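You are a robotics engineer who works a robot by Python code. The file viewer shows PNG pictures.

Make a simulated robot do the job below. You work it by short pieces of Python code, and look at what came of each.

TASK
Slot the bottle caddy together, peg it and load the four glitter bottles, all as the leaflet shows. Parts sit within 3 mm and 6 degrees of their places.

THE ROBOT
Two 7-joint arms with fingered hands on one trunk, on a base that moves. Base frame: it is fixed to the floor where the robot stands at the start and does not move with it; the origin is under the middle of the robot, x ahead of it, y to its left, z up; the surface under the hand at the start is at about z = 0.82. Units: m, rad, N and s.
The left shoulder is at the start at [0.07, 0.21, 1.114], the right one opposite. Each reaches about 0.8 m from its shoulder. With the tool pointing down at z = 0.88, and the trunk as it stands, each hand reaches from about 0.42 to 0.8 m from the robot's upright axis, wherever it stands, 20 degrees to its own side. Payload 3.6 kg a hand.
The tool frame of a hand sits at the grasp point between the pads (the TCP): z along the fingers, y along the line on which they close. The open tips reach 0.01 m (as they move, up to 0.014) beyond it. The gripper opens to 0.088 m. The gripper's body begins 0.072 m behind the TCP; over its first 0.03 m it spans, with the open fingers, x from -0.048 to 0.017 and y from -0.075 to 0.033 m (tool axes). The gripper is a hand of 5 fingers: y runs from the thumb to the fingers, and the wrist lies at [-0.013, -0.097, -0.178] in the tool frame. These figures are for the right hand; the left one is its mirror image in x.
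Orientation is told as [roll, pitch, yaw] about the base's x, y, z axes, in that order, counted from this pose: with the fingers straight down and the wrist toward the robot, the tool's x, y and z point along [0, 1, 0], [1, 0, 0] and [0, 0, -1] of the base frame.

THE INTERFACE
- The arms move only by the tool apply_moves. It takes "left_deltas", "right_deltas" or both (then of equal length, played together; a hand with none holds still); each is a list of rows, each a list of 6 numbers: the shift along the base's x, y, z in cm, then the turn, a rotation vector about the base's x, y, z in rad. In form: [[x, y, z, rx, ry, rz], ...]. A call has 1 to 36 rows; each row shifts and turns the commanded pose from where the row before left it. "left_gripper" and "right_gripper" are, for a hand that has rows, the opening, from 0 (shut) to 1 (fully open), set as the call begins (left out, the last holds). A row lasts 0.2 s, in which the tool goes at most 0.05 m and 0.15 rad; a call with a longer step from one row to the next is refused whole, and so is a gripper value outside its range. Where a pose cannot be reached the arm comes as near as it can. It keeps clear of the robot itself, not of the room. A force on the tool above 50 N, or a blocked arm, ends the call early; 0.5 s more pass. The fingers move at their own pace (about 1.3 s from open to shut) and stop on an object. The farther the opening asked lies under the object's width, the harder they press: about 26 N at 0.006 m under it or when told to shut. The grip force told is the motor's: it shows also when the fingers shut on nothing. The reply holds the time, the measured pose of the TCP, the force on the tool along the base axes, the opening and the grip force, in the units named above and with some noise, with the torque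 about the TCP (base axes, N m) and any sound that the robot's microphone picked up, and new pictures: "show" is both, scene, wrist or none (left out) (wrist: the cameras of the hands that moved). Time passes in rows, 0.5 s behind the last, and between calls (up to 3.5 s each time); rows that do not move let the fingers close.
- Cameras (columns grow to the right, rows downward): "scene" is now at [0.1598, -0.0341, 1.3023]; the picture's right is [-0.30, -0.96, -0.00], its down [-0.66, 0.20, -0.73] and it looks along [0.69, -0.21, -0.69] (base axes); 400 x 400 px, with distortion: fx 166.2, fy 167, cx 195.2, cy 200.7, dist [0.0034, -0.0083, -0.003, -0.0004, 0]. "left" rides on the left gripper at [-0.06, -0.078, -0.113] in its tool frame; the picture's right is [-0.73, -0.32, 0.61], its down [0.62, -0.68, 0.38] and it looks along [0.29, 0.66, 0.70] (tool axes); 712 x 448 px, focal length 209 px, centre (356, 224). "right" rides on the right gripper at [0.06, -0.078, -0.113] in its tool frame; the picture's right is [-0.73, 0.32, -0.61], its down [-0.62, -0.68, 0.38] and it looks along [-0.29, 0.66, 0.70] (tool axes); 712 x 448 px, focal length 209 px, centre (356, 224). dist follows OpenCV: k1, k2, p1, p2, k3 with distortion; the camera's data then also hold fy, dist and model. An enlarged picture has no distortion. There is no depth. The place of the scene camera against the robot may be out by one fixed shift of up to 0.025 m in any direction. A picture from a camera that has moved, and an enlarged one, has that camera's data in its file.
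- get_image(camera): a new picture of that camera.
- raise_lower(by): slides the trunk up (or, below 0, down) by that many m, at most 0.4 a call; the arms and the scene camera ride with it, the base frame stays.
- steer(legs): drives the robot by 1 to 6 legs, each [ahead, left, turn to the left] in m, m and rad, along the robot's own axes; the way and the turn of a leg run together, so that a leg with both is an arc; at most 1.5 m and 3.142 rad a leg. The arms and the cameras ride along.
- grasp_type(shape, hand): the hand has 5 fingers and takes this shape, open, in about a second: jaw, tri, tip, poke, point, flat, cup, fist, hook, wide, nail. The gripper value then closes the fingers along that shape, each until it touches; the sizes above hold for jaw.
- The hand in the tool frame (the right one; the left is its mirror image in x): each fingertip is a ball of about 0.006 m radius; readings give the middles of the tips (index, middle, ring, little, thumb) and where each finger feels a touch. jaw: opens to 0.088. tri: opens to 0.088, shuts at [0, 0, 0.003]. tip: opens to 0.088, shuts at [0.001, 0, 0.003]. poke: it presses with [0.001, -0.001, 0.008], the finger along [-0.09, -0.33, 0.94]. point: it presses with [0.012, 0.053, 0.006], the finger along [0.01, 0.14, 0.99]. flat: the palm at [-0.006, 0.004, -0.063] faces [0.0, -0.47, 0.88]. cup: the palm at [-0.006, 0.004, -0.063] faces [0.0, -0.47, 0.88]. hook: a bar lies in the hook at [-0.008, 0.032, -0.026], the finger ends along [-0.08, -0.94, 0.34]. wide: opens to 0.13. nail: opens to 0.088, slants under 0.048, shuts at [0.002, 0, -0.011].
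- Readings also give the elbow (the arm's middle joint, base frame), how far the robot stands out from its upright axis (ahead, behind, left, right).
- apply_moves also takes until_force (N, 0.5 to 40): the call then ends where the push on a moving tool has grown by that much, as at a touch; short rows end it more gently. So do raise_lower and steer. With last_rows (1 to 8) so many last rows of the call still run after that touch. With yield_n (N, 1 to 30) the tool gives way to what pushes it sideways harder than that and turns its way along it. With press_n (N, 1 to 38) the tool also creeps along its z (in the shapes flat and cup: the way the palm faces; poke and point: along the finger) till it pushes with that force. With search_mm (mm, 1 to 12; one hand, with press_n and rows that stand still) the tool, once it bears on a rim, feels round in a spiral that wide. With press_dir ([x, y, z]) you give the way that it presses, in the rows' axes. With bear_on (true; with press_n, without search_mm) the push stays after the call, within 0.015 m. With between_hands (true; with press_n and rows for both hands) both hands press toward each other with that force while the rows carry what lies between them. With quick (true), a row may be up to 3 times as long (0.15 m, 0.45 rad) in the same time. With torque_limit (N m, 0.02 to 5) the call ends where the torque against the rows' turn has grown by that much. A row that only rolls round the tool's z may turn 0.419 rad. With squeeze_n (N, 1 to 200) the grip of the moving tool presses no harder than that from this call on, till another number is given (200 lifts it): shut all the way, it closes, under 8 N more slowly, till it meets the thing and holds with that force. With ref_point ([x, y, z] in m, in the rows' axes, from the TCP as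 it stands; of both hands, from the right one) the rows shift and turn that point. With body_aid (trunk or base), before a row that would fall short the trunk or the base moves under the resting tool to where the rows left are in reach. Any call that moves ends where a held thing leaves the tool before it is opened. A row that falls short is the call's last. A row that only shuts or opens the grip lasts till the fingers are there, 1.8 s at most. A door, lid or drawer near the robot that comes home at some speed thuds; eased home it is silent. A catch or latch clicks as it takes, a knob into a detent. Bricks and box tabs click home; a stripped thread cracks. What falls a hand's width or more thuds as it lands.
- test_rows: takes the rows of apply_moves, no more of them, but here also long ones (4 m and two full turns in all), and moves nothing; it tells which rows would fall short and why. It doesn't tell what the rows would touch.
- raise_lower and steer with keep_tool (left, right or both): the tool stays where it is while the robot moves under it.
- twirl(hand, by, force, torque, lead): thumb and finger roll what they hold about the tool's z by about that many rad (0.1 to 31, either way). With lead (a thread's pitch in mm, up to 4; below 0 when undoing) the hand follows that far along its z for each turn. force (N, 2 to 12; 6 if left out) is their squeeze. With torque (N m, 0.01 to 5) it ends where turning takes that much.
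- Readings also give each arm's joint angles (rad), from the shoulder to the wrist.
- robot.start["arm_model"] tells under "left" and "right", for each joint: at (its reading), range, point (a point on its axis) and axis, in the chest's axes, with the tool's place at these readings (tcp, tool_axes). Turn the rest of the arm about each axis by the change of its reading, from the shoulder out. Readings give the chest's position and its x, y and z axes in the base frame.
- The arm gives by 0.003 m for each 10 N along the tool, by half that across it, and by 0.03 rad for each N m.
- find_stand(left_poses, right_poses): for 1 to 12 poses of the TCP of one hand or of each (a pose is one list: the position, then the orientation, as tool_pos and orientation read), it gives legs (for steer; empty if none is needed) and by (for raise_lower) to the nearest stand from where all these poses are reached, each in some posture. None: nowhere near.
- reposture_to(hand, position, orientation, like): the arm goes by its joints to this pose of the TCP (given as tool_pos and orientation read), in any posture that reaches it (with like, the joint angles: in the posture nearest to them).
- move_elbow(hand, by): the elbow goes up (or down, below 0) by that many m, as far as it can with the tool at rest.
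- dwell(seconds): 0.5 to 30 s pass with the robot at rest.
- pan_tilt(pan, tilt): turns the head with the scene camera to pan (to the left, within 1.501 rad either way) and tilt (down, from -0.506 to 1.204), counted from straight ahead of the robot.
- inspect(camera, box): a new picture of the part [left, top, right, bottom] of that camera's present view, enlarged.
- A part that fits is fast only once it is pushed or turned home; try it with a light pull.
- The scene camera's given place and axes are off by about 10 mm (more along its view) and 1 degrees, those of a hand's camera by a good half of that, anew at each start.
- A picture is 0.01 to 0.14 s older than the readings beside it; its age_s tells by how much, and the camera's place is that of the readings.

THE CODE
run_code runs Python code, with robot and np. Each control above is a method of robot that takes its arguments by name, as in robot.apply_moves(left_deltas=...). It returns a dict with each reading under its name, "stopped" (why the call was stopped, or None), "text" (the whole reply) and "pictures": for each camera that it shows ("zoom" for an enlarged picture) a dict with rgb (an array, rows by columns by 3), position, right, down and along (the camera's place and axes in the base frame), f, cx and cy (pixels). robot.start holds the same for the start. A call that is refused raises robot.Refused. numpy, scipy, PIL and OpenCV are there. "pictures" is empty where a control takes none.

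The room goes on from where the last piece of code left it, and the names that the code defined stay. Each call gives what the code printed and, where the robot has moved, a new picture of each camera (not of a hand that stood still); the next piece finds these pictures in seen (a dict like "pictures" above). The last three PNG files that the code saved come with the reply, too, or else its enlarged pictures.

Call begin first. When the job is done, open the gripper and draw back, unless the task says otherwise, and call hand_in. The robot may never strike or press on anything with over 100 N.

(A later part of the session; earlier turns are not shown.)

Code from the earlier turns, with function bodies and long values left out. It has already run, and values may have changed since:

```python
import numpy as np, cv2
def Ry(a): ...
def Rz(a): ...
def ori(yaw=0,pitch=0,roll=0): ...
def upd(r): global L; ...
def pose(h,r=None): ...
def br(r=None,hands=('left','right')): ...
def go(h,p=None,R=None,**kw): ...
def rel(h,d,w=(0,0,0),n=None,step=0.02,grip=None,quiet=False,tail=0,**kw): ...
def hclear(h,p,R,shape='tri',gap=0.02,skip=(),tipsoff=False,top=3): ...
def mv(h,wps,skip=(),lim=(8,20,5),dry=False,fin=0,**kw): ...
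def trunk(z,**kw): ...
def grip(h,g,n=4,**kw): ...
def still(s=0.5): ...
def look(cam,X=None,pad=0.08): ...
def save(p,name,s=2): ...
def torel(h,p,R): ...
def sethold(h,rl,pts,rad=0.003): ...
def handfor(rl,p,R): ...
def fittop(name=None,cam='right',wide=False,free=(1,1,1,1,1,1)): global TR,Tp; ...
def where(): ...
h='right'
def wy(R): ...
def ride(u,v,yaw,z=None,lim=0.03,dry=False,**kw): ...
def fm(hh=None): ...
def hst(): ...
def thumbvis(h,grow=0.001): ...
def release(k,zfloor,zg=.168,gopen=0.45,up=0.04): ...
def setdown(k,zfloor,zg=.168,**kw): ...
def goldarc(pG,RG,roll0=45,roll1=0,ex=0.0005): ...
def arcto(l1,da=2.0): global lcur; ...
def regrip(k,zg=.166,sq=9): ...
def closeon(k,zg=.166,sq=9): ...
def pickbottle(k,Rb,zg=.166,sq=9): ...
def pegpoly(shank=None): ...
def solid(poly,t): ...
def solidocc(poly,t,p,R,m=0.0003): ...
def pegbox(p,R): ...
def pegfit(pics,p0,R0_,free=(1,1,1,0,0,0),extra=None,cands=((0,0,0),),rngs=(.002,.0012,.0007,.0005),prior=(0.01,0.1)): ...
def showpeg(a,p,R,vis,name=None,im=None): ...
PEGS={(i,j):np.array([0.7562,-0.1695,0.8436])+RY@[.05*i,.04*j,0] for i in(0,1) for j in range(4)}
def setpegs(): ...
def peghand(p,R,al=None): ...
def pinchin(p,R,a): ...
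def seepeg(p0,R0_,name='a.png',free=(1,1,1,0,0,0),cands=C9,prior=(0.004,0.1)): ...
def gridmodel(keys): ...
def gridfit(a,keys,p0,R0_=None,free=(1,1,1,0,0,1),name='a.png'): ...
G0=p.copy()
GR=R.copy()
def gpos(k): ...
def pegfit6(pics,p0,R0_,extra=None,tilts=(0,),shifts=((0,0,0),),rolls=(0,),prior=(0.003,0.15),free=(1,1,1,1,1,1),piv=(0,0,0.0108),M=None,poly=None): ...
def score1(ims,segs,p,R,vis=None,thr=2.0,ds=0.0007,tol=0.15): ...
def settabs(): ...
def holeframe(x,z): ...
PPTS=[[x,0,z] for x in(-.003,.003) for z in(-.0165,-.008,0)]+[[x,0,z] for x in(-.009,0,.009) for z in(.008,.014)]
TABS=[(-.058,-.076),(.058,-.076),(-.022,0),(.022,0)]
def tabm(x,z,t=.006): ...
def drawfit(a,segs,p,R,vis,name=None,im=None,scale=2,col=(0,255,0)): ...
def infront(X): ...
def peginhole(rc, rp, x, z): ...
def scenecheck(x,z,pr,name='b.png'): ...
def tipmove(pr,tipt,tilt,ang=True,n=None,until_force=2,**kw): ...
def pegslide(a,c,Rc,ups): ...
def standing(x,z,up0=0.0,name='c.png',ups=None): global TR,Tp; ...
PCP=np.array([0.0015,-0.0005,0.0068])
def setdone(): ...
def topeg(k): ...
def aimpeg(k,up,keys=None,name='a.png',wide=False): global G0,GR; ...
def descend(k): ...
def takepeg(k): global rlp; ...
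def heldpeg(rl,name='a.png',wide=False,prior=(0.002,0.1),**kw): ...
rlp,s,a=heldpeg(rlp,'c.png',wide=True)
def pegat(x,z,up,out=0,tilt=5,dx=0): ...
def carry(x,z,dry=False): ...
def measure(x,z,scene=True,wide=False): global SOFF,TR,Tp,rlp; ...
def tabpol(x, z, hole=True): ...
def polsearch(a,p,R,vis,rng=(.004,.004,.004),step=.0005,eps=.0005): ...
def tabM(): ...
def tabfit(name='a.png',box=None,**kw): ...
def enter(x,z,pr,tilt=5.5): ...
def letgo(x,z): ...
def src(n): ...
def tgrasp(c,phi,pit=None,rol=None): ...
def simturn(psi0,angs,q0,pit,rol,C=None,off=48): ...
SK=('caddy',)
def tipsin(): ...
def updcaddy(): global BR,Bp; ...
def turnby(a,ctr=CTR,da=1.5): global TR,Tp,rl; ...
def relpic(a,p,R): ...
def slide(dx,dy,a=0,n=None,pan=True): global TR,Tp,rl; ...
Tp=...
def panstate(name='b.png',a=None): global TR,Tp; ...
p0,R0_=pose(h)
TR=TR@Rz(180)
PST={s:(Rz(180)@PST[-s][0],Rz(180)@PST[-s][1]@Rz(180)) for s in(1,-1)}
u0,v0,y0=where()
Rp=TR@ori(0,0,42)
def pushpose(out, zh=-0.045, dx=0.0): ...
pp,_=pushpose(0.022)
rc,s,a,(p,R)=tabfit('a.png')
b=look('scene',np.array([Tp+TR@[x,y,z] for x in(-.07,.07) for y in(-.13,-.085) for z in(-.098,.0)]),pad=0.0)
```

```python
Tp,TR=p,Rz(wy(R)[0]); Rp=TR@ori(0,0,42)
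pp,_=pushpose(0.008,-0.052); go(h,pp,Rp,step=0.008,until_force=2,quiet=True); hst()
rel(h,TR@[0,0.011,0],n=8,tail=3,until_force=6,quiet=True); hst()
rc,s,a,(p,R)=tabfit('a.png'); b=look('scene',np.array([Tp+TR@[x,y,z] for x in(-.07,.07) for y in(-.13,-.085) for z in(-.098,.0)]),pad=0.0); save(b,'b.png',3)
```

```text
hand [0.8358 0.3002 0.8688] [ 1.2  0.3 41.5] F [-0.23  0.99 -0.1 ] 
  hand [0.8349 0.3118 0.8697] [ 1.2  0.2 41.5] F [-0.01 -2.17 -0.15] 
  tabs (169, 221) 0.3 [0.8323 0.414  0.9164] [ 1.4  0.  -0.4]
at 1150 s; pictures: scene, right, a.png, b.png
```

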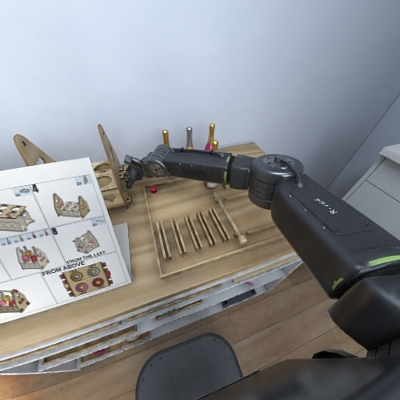

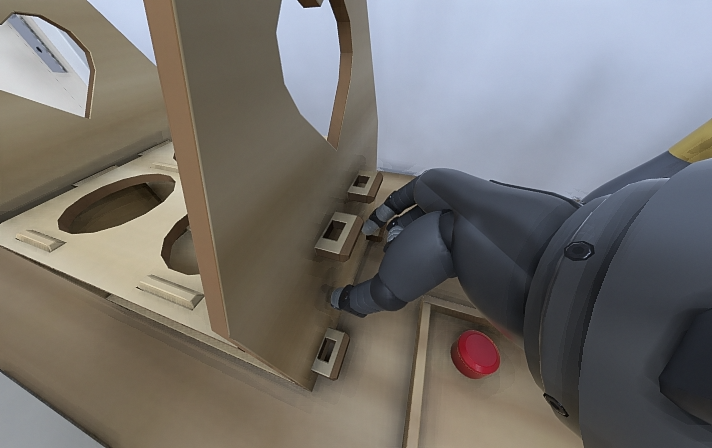

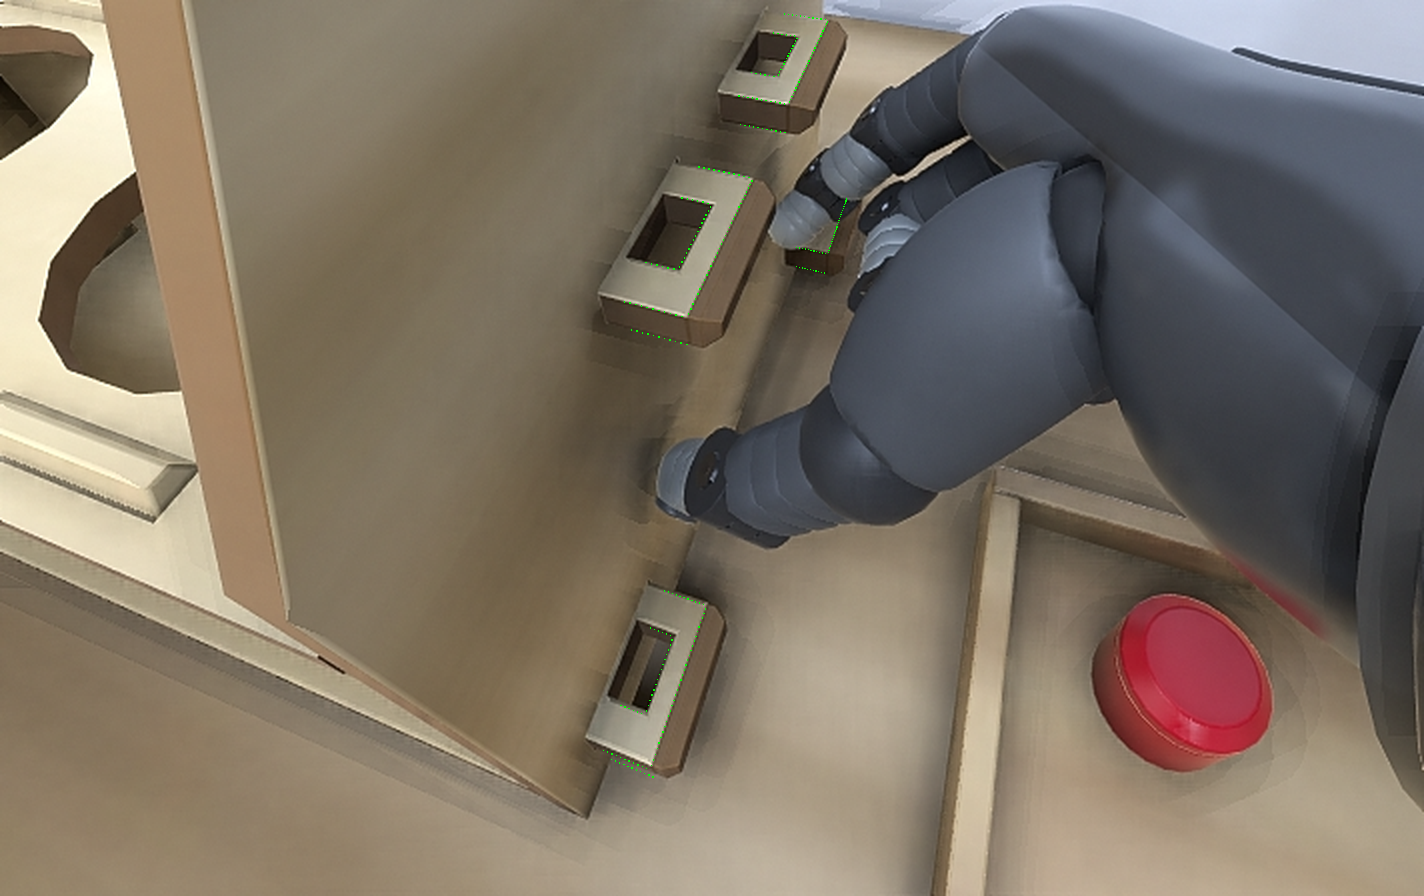

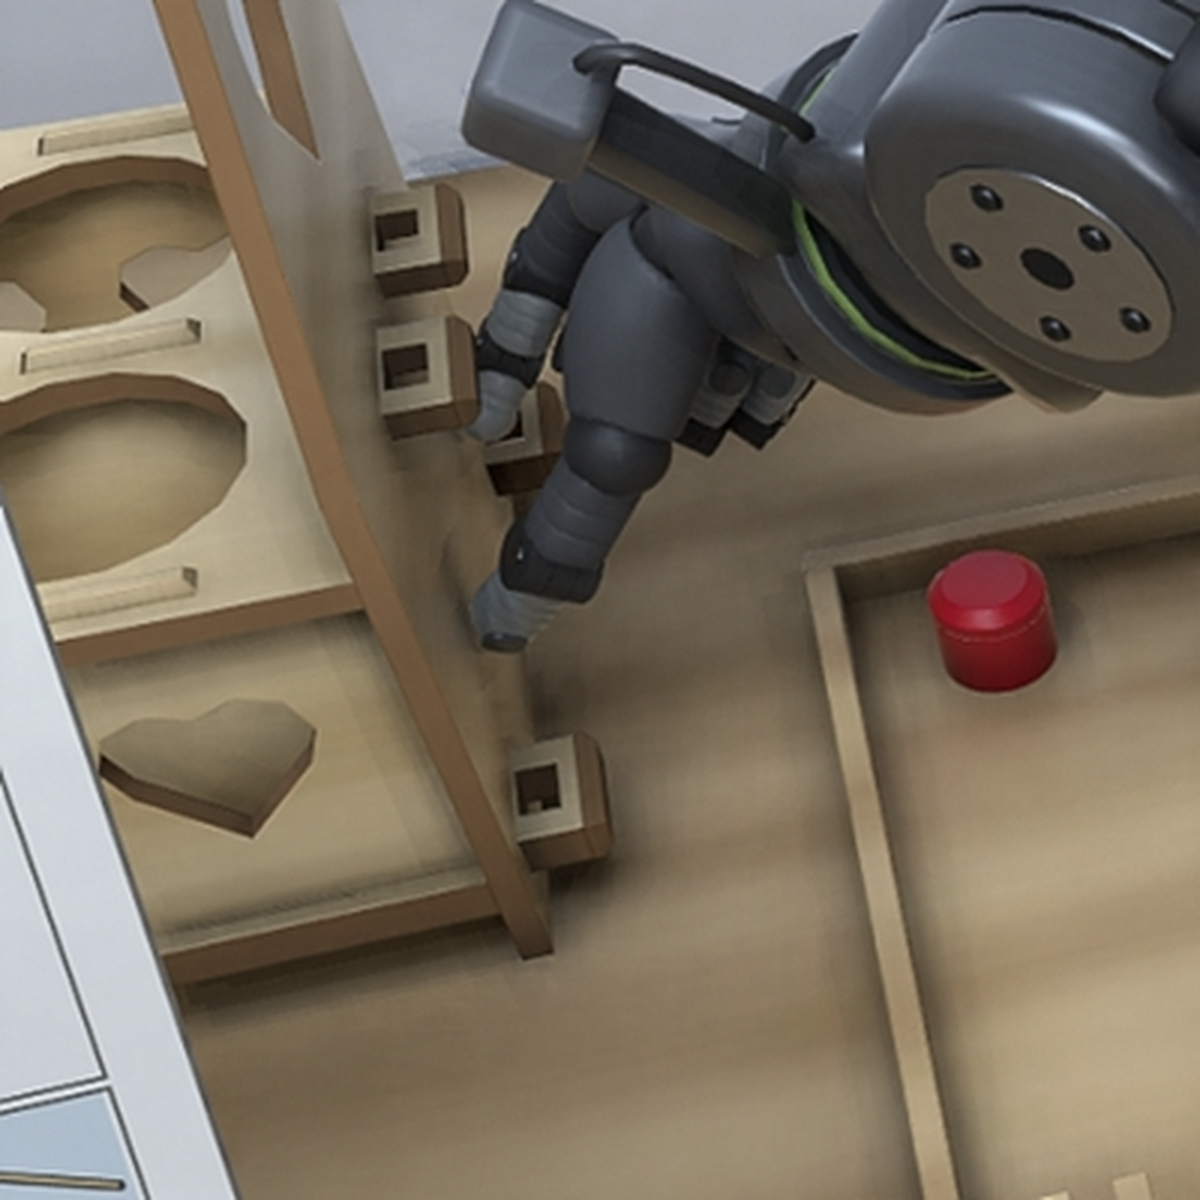

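```python
Tp,TR=p,Rz(wy(R)[0]); updcaddy(); settabs(); PST[-1]=(np.array([0,-.088,-.098]),np.eye(3))
rel(h,TR@[0,-0.02,0.0],n=4,quiet=True); p0,R0_=pose(h)
mv(h,[(p0+[-0.02,-0.04,0.08],Rp),(np.array([0.76,0.22,1.08]),ori(20,0,20))])
trunk(1.25)
top=Tp+TR@[0,.088+.011,.145]
for yw,pit in((90,0),(90,-15),(75,0),(60,0)):
    print(yw,pit); mv(h,[(np.array([0.80,0.35,1.17]),ori(60,0,0)),(top+[0,0,0.06],ori(yw,pit)),(top+[0,0,-0.008],ori(yw,pit))],dry=True,skip=('EL',))
```

```text
check {'hand': (20, 'tab3R', 23), 'arm': (84, 'red'), 'held': (999,), 'margin': 0.3, 'err': 0.0002, 'q': array([ 1.82,  0.53, -1.46,  1.45,  1.64, -1.12,  0.72])} 
t=1154.0 stop=None baseT=(0.165,0.253,-0.6) chest_z=1.0936
 right: p=[0.7578 0.222  1.082 ] ypr=[20.2 -0.2 20.3] F=[ 0.6 -0.3  0. ] M=[0.01 0.04 0.02] gap=0.062 gf=0.1 el=[ 0.501 -0.091  1.162] q=[ 1.81  0.53 -1.44  1.46  1.63 -1.12  0.73]
  | stops so far: 1
  arm clear (217, 'red')
90 0
check {'hand': (83, 'ER', 39), 'arm': (89, 'ER'), 'held': (999,), 'margin': 0.02, 'err': 0.1447, 'q': array([ 1.47, -0.38, -1.29,  0.05,  1.82, -1.15, -1.09])} right hand would fall short: row 2, 3 (row 2: the arm is stretched; short by 0.138 m and 0.401 rad; no clear posture reaches the last pose from here; it does with the base 0.2 m ahead and 0.0 to the left; with body_aid the robot looks for a place from which the rows are in reach)
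90 -15
check {'hand': (81, 'ER', 39), 'arm': (58, 'ER'), 'held': (999,), 'margin': 0.02, 'err': 0.108, 'q': array([ 1.39, -0.38, -1.07,  0.09,  1.85, -1.05, -1.27])} right hand would fall short: row 2, 3 (row 2: the arm is stretched; short by 0.128 m and 0.436 rad; no clear posture reaches the last pose from here; it does with the base 0.2 m ahead and 0.0 to the left; with body_aid the robot looks for a place from which the rows are in reach)
75 0
check {'hand': (83, 'ER', 39), 'arm': (82, 'ER'), 'held': (999,), 'margin': 0.05, 'err': 0.1605, 'q': array([ 1.43, -0.23, -1.41,  0.45,  1.69, -0.98, -0.58])} right hand would fall short: row 2, 3 (row 2: the arm is stretched; short by 0.132 m and 0.209 rad; no clear posture reaches the last pose from here; it does with the base 0.2 m ahead and 0.0 to the left; with body_aid the robot looks for a place from which the rows are in reach)
60 0
check {'hand': (83, 'ER', 39), 'arm': (83, 'ER'), 'held': (999,), 'margin': 0.04, 'err': 0.1723, 'q': array([ 1.47, -0.25, -1.54,  0.45,  1.64, -0.89, -0.25])} right hand would fall short: row 2, 3 (row 2: joint 2 at its end (1 is at the shoulder); short by 0.125 m and 0.0 rad; no clear posture reaches the last pose from here; it does with the base 0.2 m ahead and 0.0 to the left; with body_aid the robot looks for a place from which the rows are in reach)
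at 1157 s; pictures: scene, right, left
```

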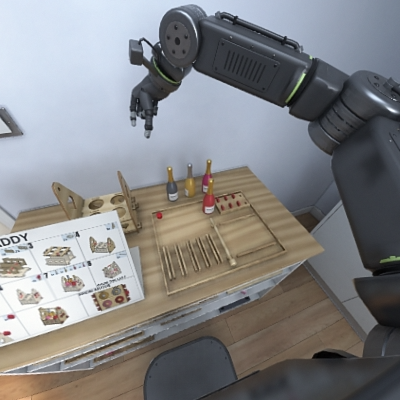

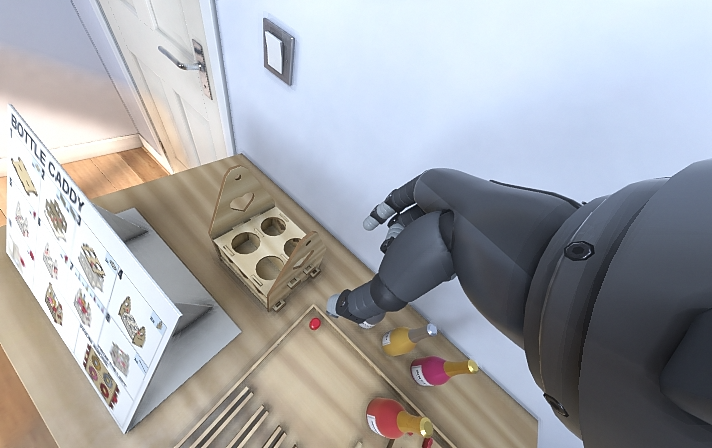

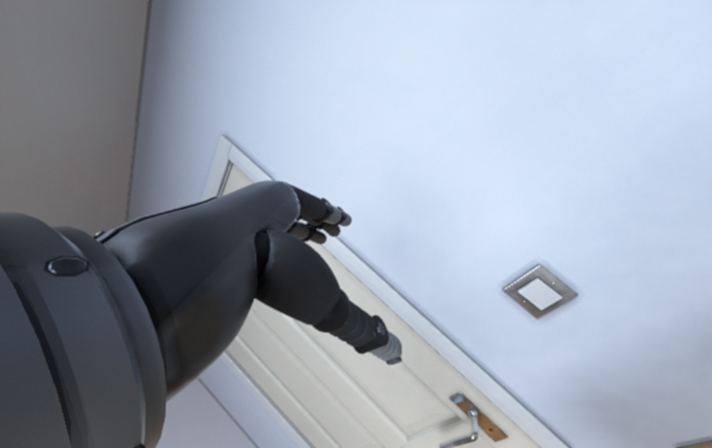

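```python
mv(h,(np.array([0.80,0.27,1.16]),ori(45,5,0))); still(0.5)
def capbox(): return np.array([Tp+TR@[x,y,z] for x in(-.08,.08) for y in(-.11,.11) for z in(-.098,.02)]+[Tp+TR@[0,y,.15] for y in(-.1,.1)])
o=panstate('a.png',look(h,capbox(),pad=0.03)); print(Tp)
upd(robot.grasp_type(shape='tip',hand='left')); grip('left',0.15,n=2,quiet=True)
RL=ori(0,0,-20); top=Tp+TR@[0,.091,.137]
def lpose(out): return top+[0,out+.006,0]-RL@[0,0,.003],RL
br(None,'left')
mv('left',[(np.array([0.76,0.62,1.30]),ori(0,-20,-10)),(lpose(0.04)[0]+[0,0.01,0.08],RL),lpose(0.03)],dry=True)
```

```text
check {'hand': (81, 'ER', 23), 'arm': (237, 'wall'), 'held': (999,), 'margin': 0.26, 'err': 0.0002, 'q': array([ 1.75,  0.2 , -1.54,  1.05,  1.66, -1.16,  0.07])} 
t=1158.3 stop=None baseT=(0.165,0.253,-0.6) chest_z=1.2461
 right: p=[0.799  0.2694 1.1594] ypr=[45.   5.2 -0.2] F=[ 0.2 -0.6 -0.3] M=[-0.01 -0.05  0.  ] gap=0.062 gf=0.0 el=[0.536 0.009 1.298] q=[ 1.74  0.2  -1.52  1.04  1.63 -1.17  0.07]
  | stops so far: 1
  arm clear (237, 'wall')
  panel 1 (180, 303) out mm: lower [-2.3 -1.7] upper [2.6 2.9] xz [-1.6  2.5]
  panel -1 (315, 465) out mm: lower [0.8 0.9] upper [0.8 0.8] xz [0.1 0.8]
[0.8326 0.4119 0.9152]
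t=1161.7 stop=None baseT=(0.165,0.253,-0.6) chest_z=1.2461
 left: p=[0.6681 0.6473 1.4947] ypr=[ -0.3 -50.   15.1] F=[0.5 0.7 0.2] M=[-0.01  0.04  0.01] gap=0.0137 gf=0.0 el=[0.301 0.751 1.339] q=[ 2.62  1.31 -1.74  1.89  1.03 -1.16  0.62]
  | left_mean force: [0.08, 0.02, 0.01]
  | right_mean force: [-0.08, 0.02, -0.19]
  | stops so far: 1
check {'hand': (24, 'EL', 23), 'arm': (107, 'leaf'), 'held': (999,), 'margin': 0.25, 'err': 0.0002, 'q': array([ 1.76,  0.9 , -1.97,  1.29,  1.84, -0.65,  0.42])}
at 1162 s; pictures: scene, right, left, a.png
```

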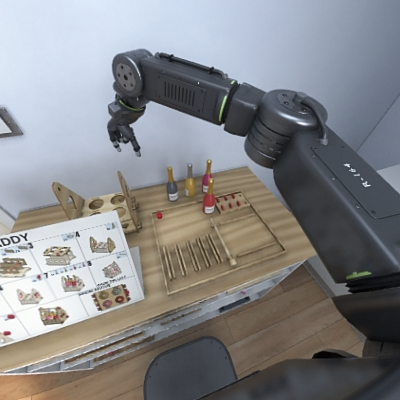

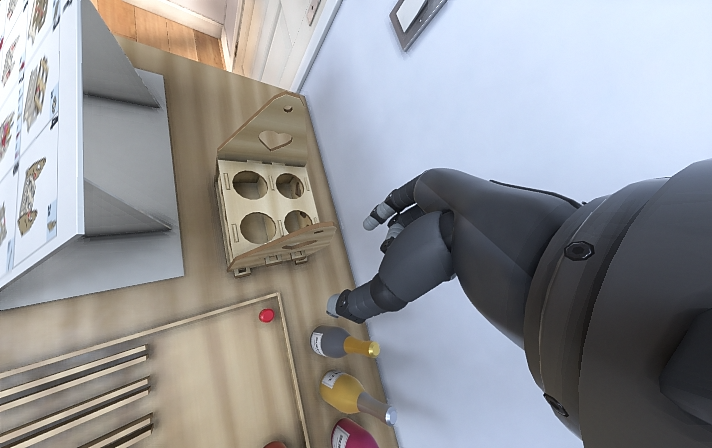

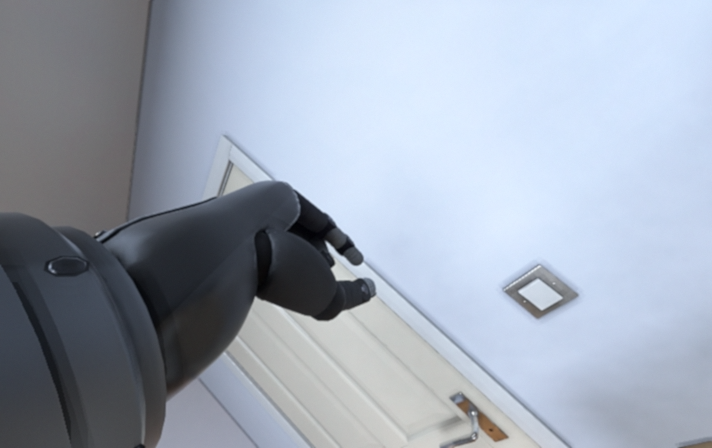

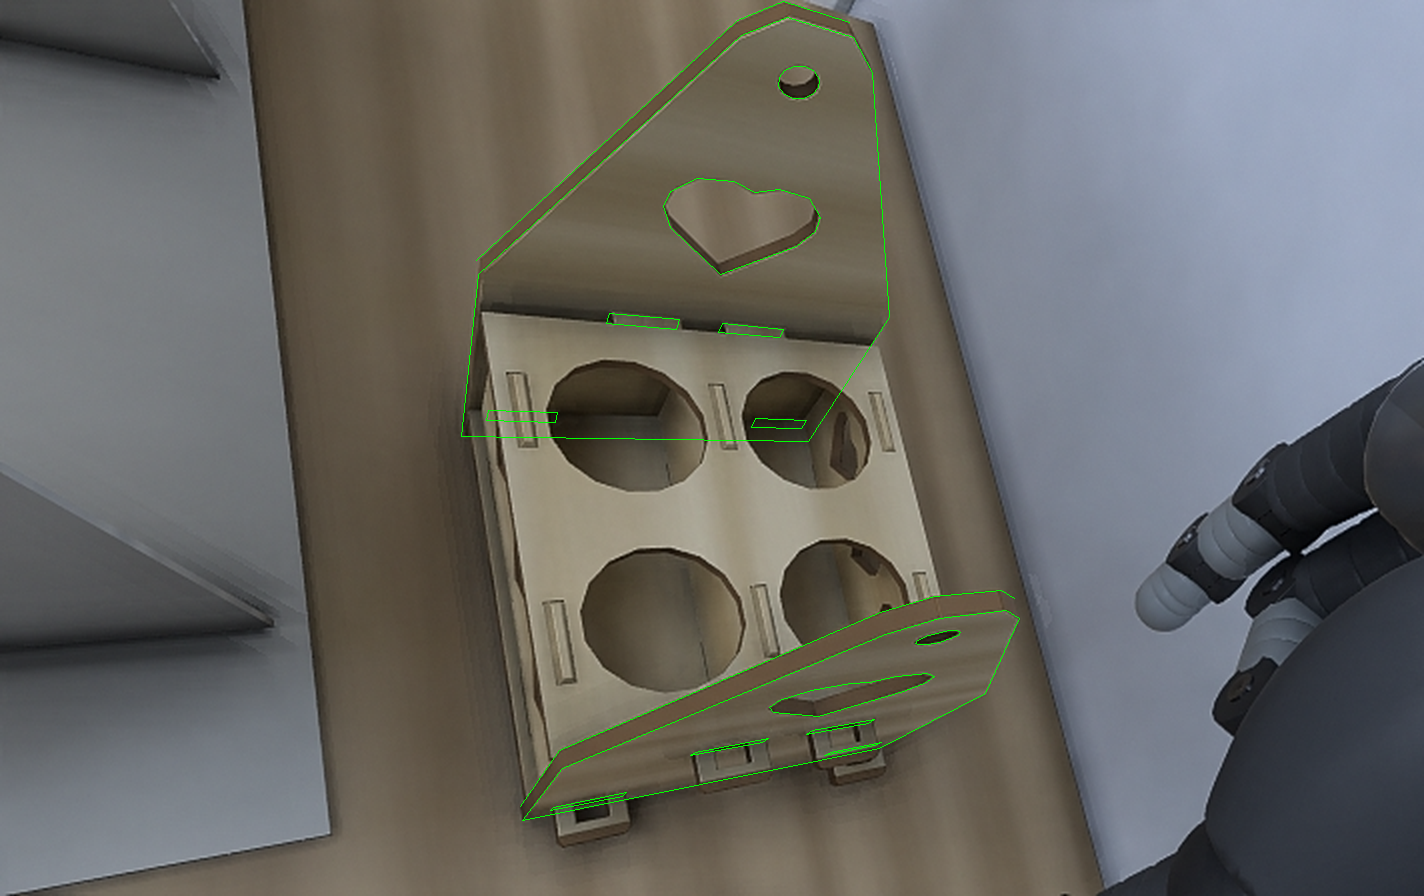

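```python
top=Tp+TR@[0,.091,.137]
mv('left',[(np.array([0.76,0.62,1.30]),ori(0,-20,-10)),(lpose(0.04)[0]+[0,0.01,0.08],RL),lpose(0.03)],step=0.025)
go('left',*lpose(0.006),step=0.003,until_force=2.0,quiet=True); still(0.5); print(pose('left')[0],fm('left'),L['stopped'],L.get('left_touch'))
o=panstate('a.png',look(h,capbox(),pad=0.1))
```

```text
check {'hand': (24, 'EL', 23), 'arm': (107, 'leaf'), 'held': (999,), 'margin': 0.25, 'err': 0.0002, 'q': array([ 1.76,  0.9 , -1.97,  1.29,  1.84, -0.65,  0.42])} 
t=1166.5 stop=None baseT=(0.165,0.253,-0.6) chest_z=1.2495
 left: p=[0.8308 0.5395 1.0556] ypr=[ -0.1   0.1 -20.1] F=[-0.4  0.2 -0.1] M=[-0.01  0.02  0.03] gap=0.0141 gf=0.1 el=[0.452 0.681 1.274] q=[ 1.74  0.91 -1.94  1.29  1.82 -0.65  0.43]
  | stops so far: 1
  arm clear (107, 'leaf')
[0.8305 0.5162 1.0543] [ 0.1215  0.2185 -0.48  ] None None
  panel 1 (181, 286) out mm: lower [-2.3 -1.6] upper [0.1 0.4] xz [-1.8  2.9]
  panel -1 (283, 465) out mm: lower [0.6 0.5] upper [0.5 0.5] xz [0.1 0.8]
at 1169 s; pictures: scene, left, a.png
```

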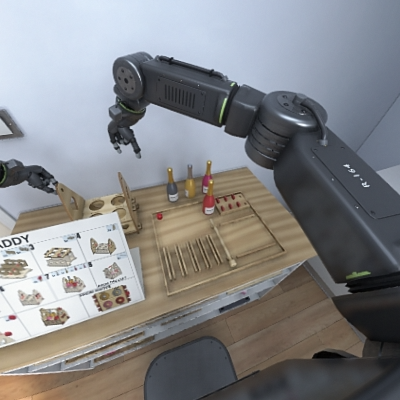

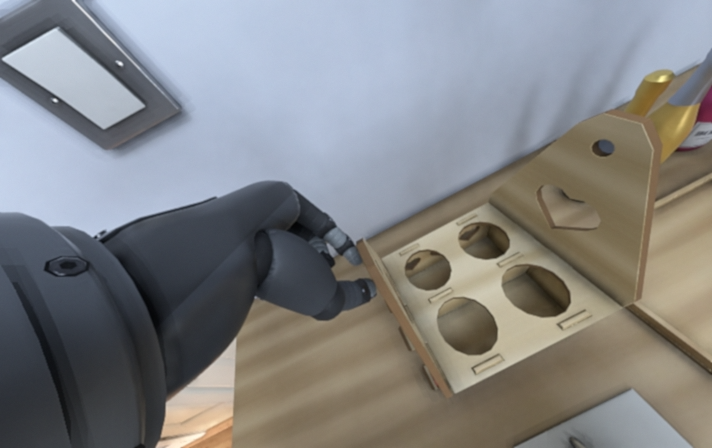

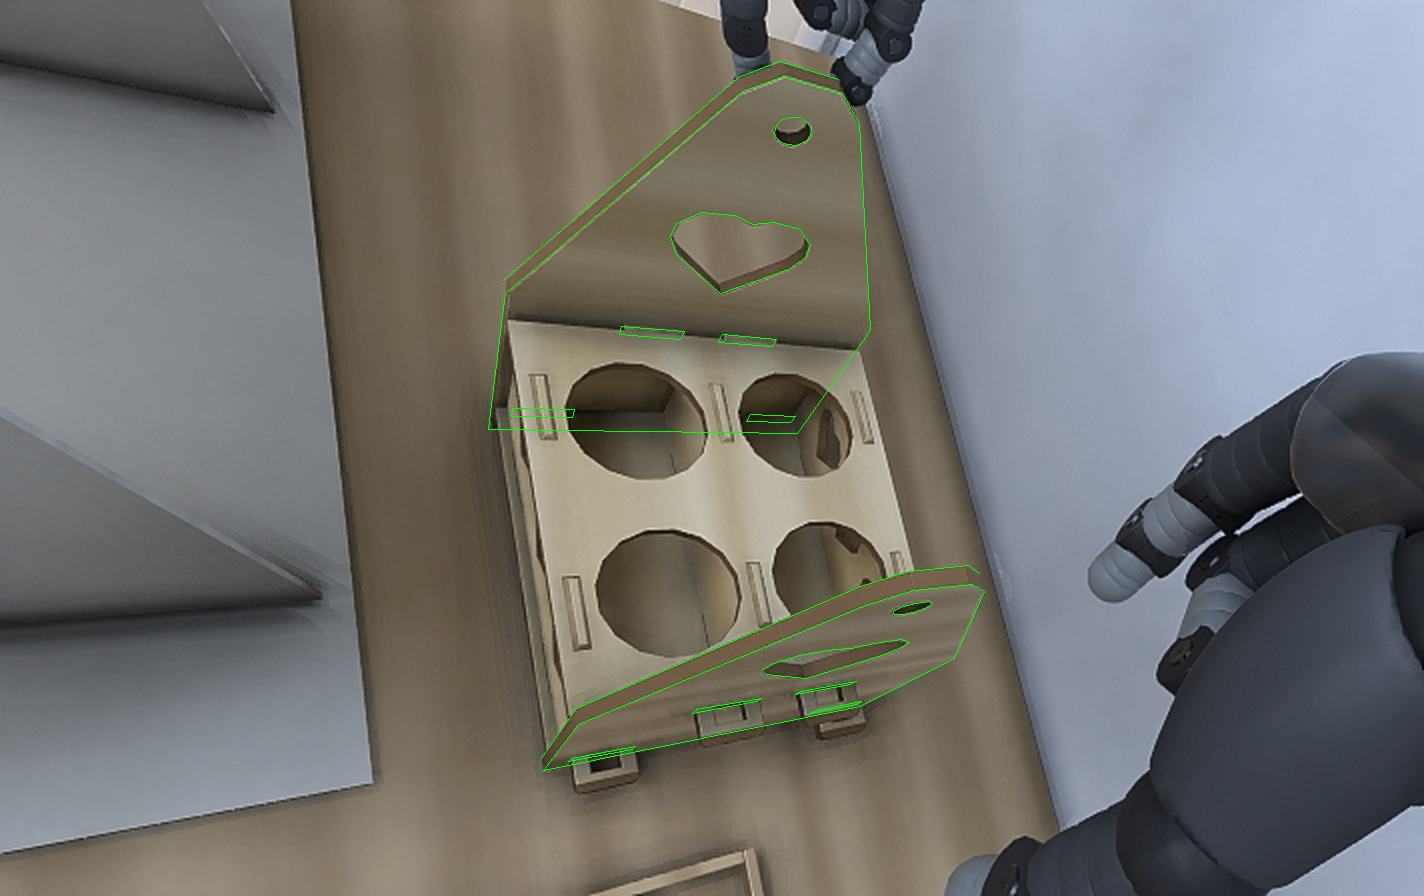

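```python
rel('left',[0,-0.006,0],n=4,tail=3,until_force=2.0,quiet=True); print(pose('left')[0],fm('left'),L['stopped'])
o=panstate('a.png',look(h,capbox(),pad=0.1))
rel('left',[0,0.025,0.0],n=4,tail=3,quiet=True)
o=panstate('b.png',look(h,capbox(),pad=0.1))
```

```text
[0.8318 0.5092 1.0543] [-0.4225  0.0632 -0.07  ] None
  panel 1 (153, 276) out mm: lower [-0.6 -1.2] upper [ 0.1 -0.2] xz [ 0.  -0.2]
  panel -1 (277, 465) out mm: lower [0.3 0.3] upper [0.4 0.4] xz [0.1 0.6]
  panel 1 (155, 285) out mm: lower [-1.2 -0.5] upper [-1.6 -1.4] xz [-1.6  2.5]
  panel -1 (286, 465) out mm: lower [0.3 0.3] upper [0.4 0.4] xz [0.1 0.6]
at 1172 s; pictures: scene, left, a.png, b.png
```

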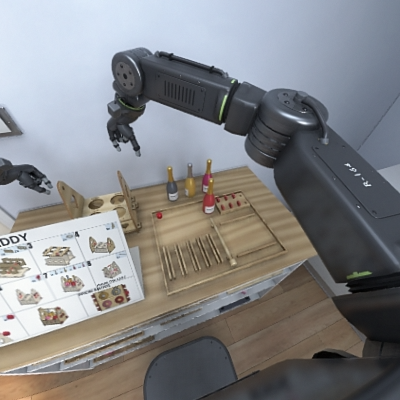

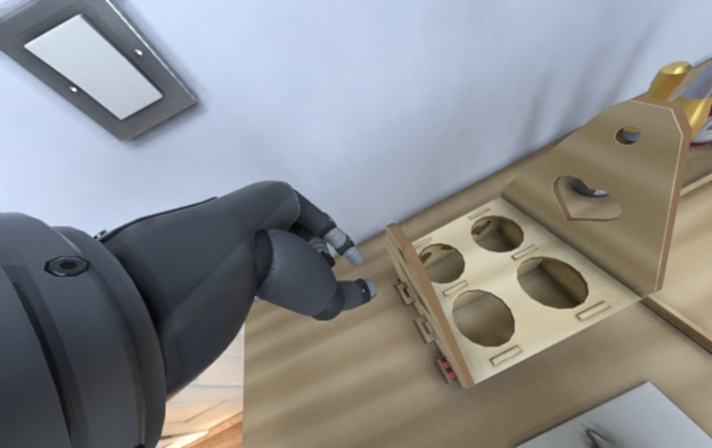

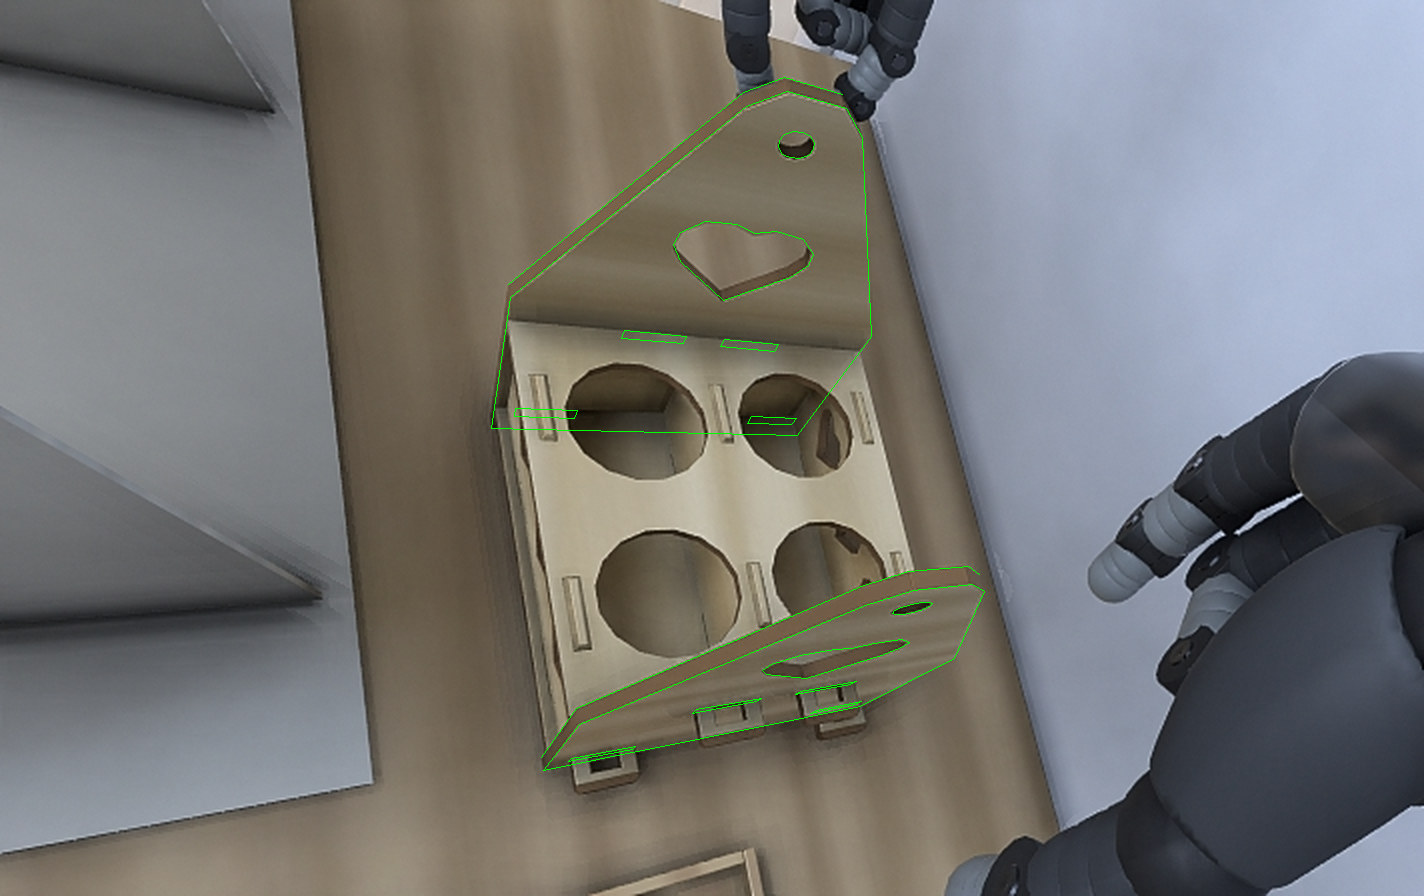

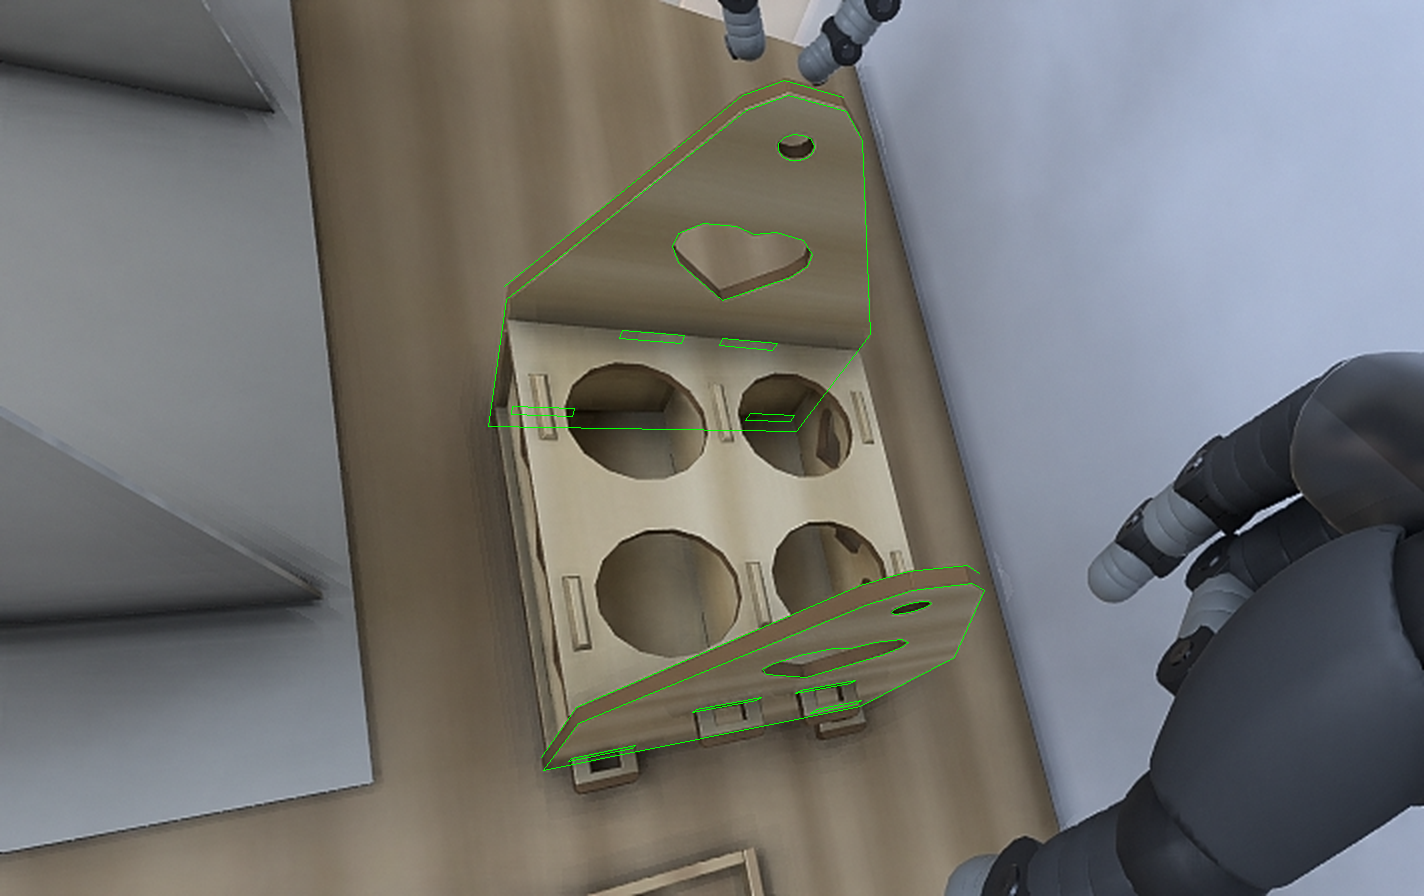

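```python
LPARK=lambda:(np.r_[np.array(where()[:2])+(Rz(where()[2])@[.5,.4,0])[:2],L['chest position'][2]+0.24],Rz(where()[2])@ori(0,-50,15))
p0,R0_=pose('left'); mv('left',[(p0+[0,0.02,0.10],None),(np.array([0.76,0.62,1.32]),ori(0,-20,-10)),LPARK()])
PST={1:(np.array([0,.088,-.098]),np.eye(3)),-1:(np.array([0,-.088,-.098]),np.eye(3))}; updcaddy(); settabs(); setdone()
GPEG=np.array([0,-0.0013,0.0092])
ph,Rh=peghand(gpos((0,1)),GR)
mv(h,[(np.array([0.70,0.12,1.20]),Rh),(np.array([0.68,-0.08,1.18]),Rh)],grip=0.38); ride(*where(),1.08)
G0=G0+[0,0,0]; kp=(0,1); topeg(kp); descend(kp)
```

```text
check {'hand': (20, 'EL', 23), 'arm': (116, 'leaf'), 'held': (999,), 'margin': 0.27, 'err': 0.0001, 'q': array([ 2.65,  1.33, -1.79,  1.91,  1.03, -1.14,  0.63])} 
t=1176.5 stop=None baseT=(0.165,0.253,-0.6) chest_z=1.2486
 left: p=[0.6679 0.6474 1.4838] ypr=[ -0.9 -50.1  15.3] F=[ 0.2 -0.1  0.4] M=[-0.02  0.   -0.01] gap=0.0141 gf=0.0 el=[0.301 0.753 1.328] q=[ 2.56  1.35 -1.69  1.94  1.   -1.15  0.63]
  | stops so far: 1
  arm clear (360, 'leaf')
check {'hand': (86, 'ER', 23), 'arm': (243, 'wall'), 'held': (999,), 'margin': 0.27, 'err': 0.0002, 'q': array([ 1.62,  1.47, -1.43,  1.82,  1.9 , -0.87,  0.49])} 
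t=1181.2 stop=None baseT=(0.165,0.253,-0.6) chest_z=1.2511
 right: p=[ 0.6813 -0.0809  1.1804] ypr=[-1.3 -4.  36. ] F=[ 0.1 -0.6  0.3] M=[-0.01  0.01 -0.02] gap=0.0343 gf=0.1 el=[ 0.292 -0.265  1.256] q=[ 1.57  1.47 -1.38  1.83  1.89 -0.86  0.49]
  | stops so far: 1
  arm clear (373, 'red')
ride ((0.09392223897971896, 'red'), ('z', 't', 'r'))
t=1184.0 stop=None baseT=(0.165,0.253,-0.6) chest_z=1.077
 right: p=[ 0.6806 -0.0809  1.0101] ypr=[-1.3 -4.  36. ] F=[-0.7  0.7  0.6] M=[ 0.01 -0.01  0.03] gap=0.0343 gf=0.0 el=[ 0.289 -0.262  1.083] q=[ 1.67  1.47 -1.48  1.82  1.9  -0.86  0.49]
  | stops so far: 1
check {'hand': (13, 'peg01', 39), 'arm': (146, 'tray'), 'held': (999,), 'margin': 0.56, 'err': 0.0002, 'q': array([ 1.4 ,  1.24, -1.54,  1.33,  2.22, -0.7 , -0.06])} 
t=1185.9 stop=None baseT=(0.165,0.253,-0.6) chest_z=1.077
 right: p=[ 0.7585 -0.1369  0.8841] ypr=[-1.8 -3.4 36.1] F=[ 0.2 -1.  -0.1] M=[-0.02 -0.04 -0.01] gap=0.0343 gf=0.0 el=[ 0.359 -0.241  1.052] q=[ 1.37  1.24 -1.49  1.33  2.19 -0.71 -0.04]
  | stops so far: 1
  arm clear (146, 'tray')
 grid (144, 167) [ 0.7592 -0.1691  0.8431] 1.39 d [ -1.   -0.4 -15.6] w [ 0.05 -0.34  0.48] pinch in peg [ 1.  -0.9 36.8]
 grid (150, 172) [ 0.7565 -0.1687  0.8426] 1.24 d [ -0.    0.2 -11.8] w [-0.07  0.13 -0.16] pinch in peg [ 0.  -1.5 21. ]
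 grid (151, 180) [ 0.757  -0.1691  0.8416] 1.26 d [ 0.6 -0.3 -0.7] w [-0.    0.03 -0.16] pinch in peg [-0.6 -1.   9.9]
at 1189 s; pictures: scene, right, left, a.png
```

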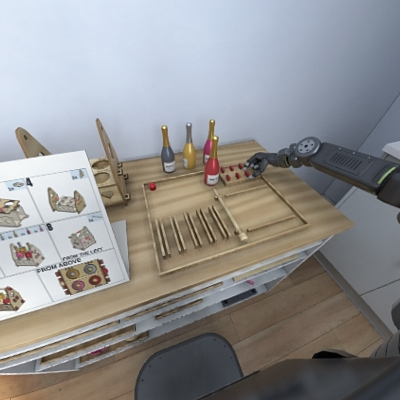

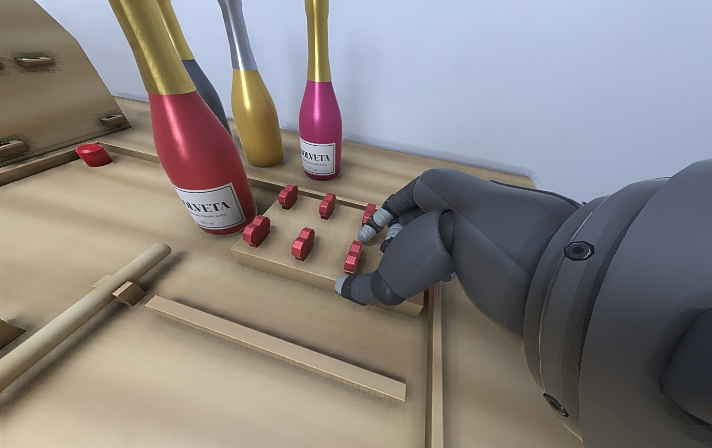

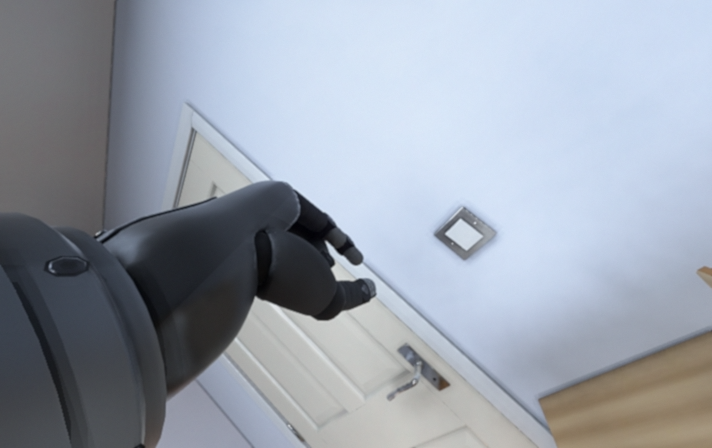

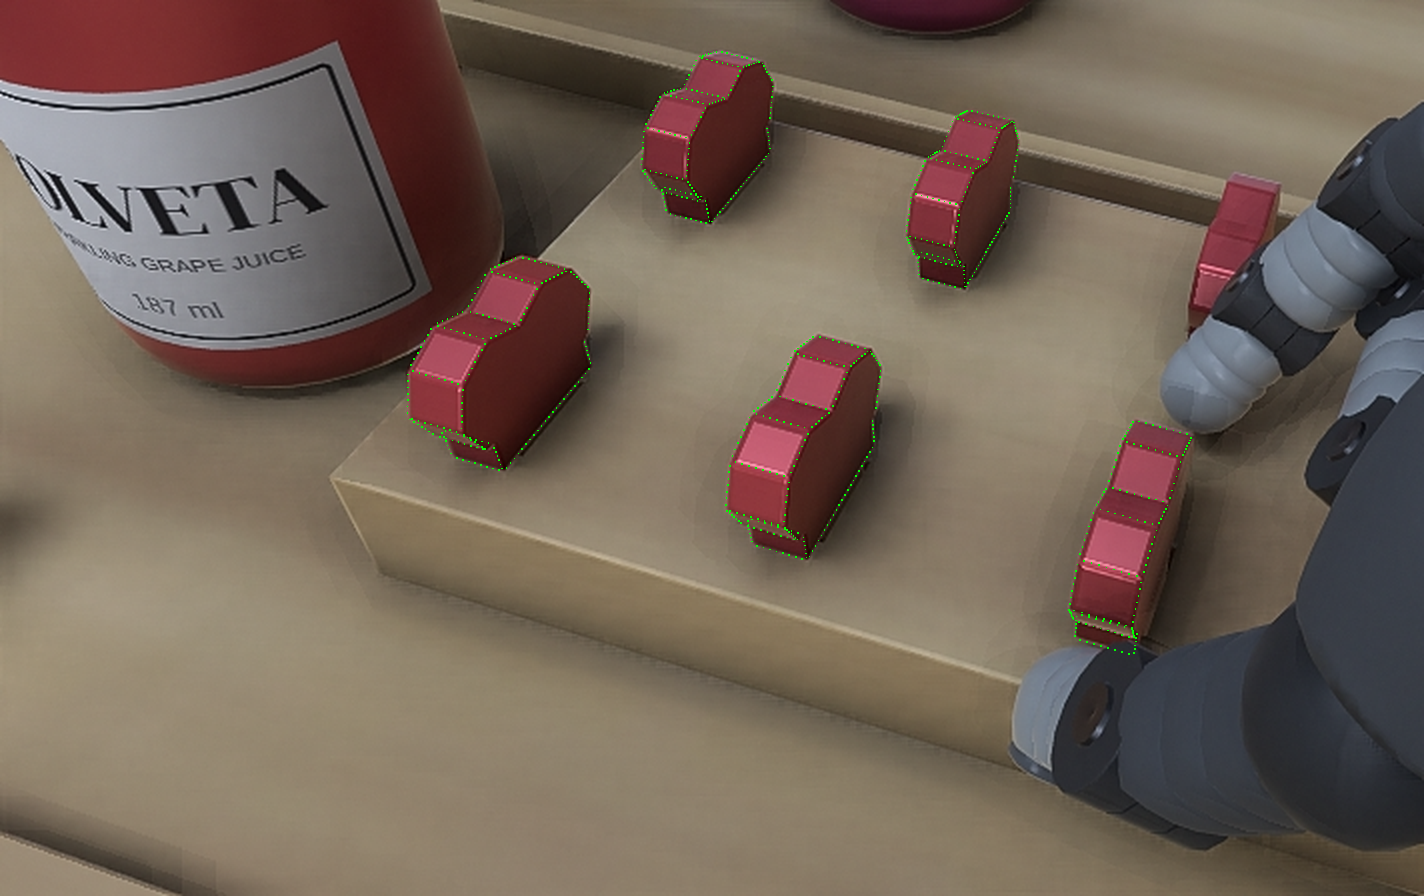

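```python
def takepeg(k):
    global rlp
    grip(h,0.0,n=8,squeeze_n=6,quiet=True); t=L[h+'_touch']; assert t[0] is not None and t[4] is not None and all(x is None for x in t[1:4])
    rlp=torel(h,gpos(k),GR); rlp=(PCP-rlp[1]@[-.001,-.001,.002],rlp[1]@Ry(-4))
    rlp,s,a=heldpeg(rlp,'b.png'); assert s[0]>0.65*s[1]
    rel(h,[0,0,0.006],n=3,until_force=3,quiet=True); r=rel(h,[0,0,0.028],n=5,tail=1,until_force=3,quiet=True); assert not r['stopped']
    PEGS.pop(k); setpegs(); rlp,s,a=heldpeg(rlp,'c.png'); sethold(h,rlp,PPTS,0.0035); assert s[0]>0.65*s[1]
    return (rlp[1].T@(PCP-rlp[0]))
g=takepeg(kp)
if g[2]<0.005 and abs(g[1])<0.002: carry(.058,-.076); pr,tip=measure(.058,-.076)
```

```text
held (91, 122) [ 0.7589 -0.1287  0.8487] [-0.3 -6.6 -1.3] pinch [-2.9 -1.5  2.9] turned [-1.5 -2.8 -1.7] gap 0.0169 [[0.2, 8.8, 2.9], [0.0, -9.7, 1.9]]
  held (102, 126) [ 0.7596 -0.1305  0.8843] [-0.  -7.2 -1.8] pinch [-2.6 -1.3  2.3] turned [-0.2 -0.5  0.3] gap 0.0169 [[0.7, 10.3, 2.1], [0.4, -10.1, 1.4]]
check {'hand': (14, 'silver', 11), 'arm': (54, 'red'), 'held': (29, 'block'), 'margin': 0.47, 'err': 0.0002, 'q': array([ 1.49,  0.35, -1.47,  1.01,  1.65, -0.68,  0.84])} 
t=1200.5 stop=None baseT=(0.165,0.253,-0.6) chest_z=1.0821
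 right: p=[0.8718 0.2456 0.9317] ypr=[ 0.8  4.  44.6] F=[ 0.7 -0.3  0.6] M=[0. 0. 0.] gap=0.0169 gf=2.9 el=[ 0.532 -0.041  1.059] q=[ 1.48  0.35 -1.48  1.01  1.68 -0.67  0.83]
  | right_touch: [[0.0006, 0.0085, 0.0036], -, -, -, [-0.0001, -0.0099, 0.0019]]
  | stops so far: 1
  arm clear (53, 'red')
check {'hand': (14, 'ER', 23), 'arm': (53, 'red'), 'held': (7, 'tab1R'), 'margin': 0.51, 'err': 0.0002, 'q': array([ 1.38,  0.11, -1.45,  0.67,  1.72, -0.61,  0.64])} 
t=1204.4 stop=None baseT=(0.165,0.253,-0.6) chest_z=1.0821
 right: p=[0.8921 0.2959 0.8711] ypr=[ 0.5  3.7 44.4] F=[-1.4 -0.5  0.6] M=[ 0.01  0.   -0.01] gap=0.0169 gf=3.2 el=[0.54  0.035 1.027] q=[ 1.38  0.1  -1.43  0.67  1.69 -0.61  0.65]
  | right_touch: [[0.0007, 0.0088, 0.0031], -, -, -, [0.0002, -0.0096, 0.0018]]
  | stops so far: 1
  arm clear (55, 'silver')
  tabs (136, 205) 0.44 [0.833  0.4142 0.9167] [ 1.4 -0.  -0. ]
  held (118, 135) [0.8919 0.3038 0.8666] [4.1 2.8 5.9] pinch [-1.3 -0.8  1.2] turned [-1.   2.9  2.6] gap 0.0168 [[0.2, 9.8, 3.0], [0.8, -9.3, 1.6]]
  TIP [ -2.8 -14.5   7. ] peg ypr [2.7 2.9 6. ]
  scene (261, 340) [ 0.  -2.1 -2.3]
at 1205 s; pictures: scene, right, a.png, c.png, b.png
```

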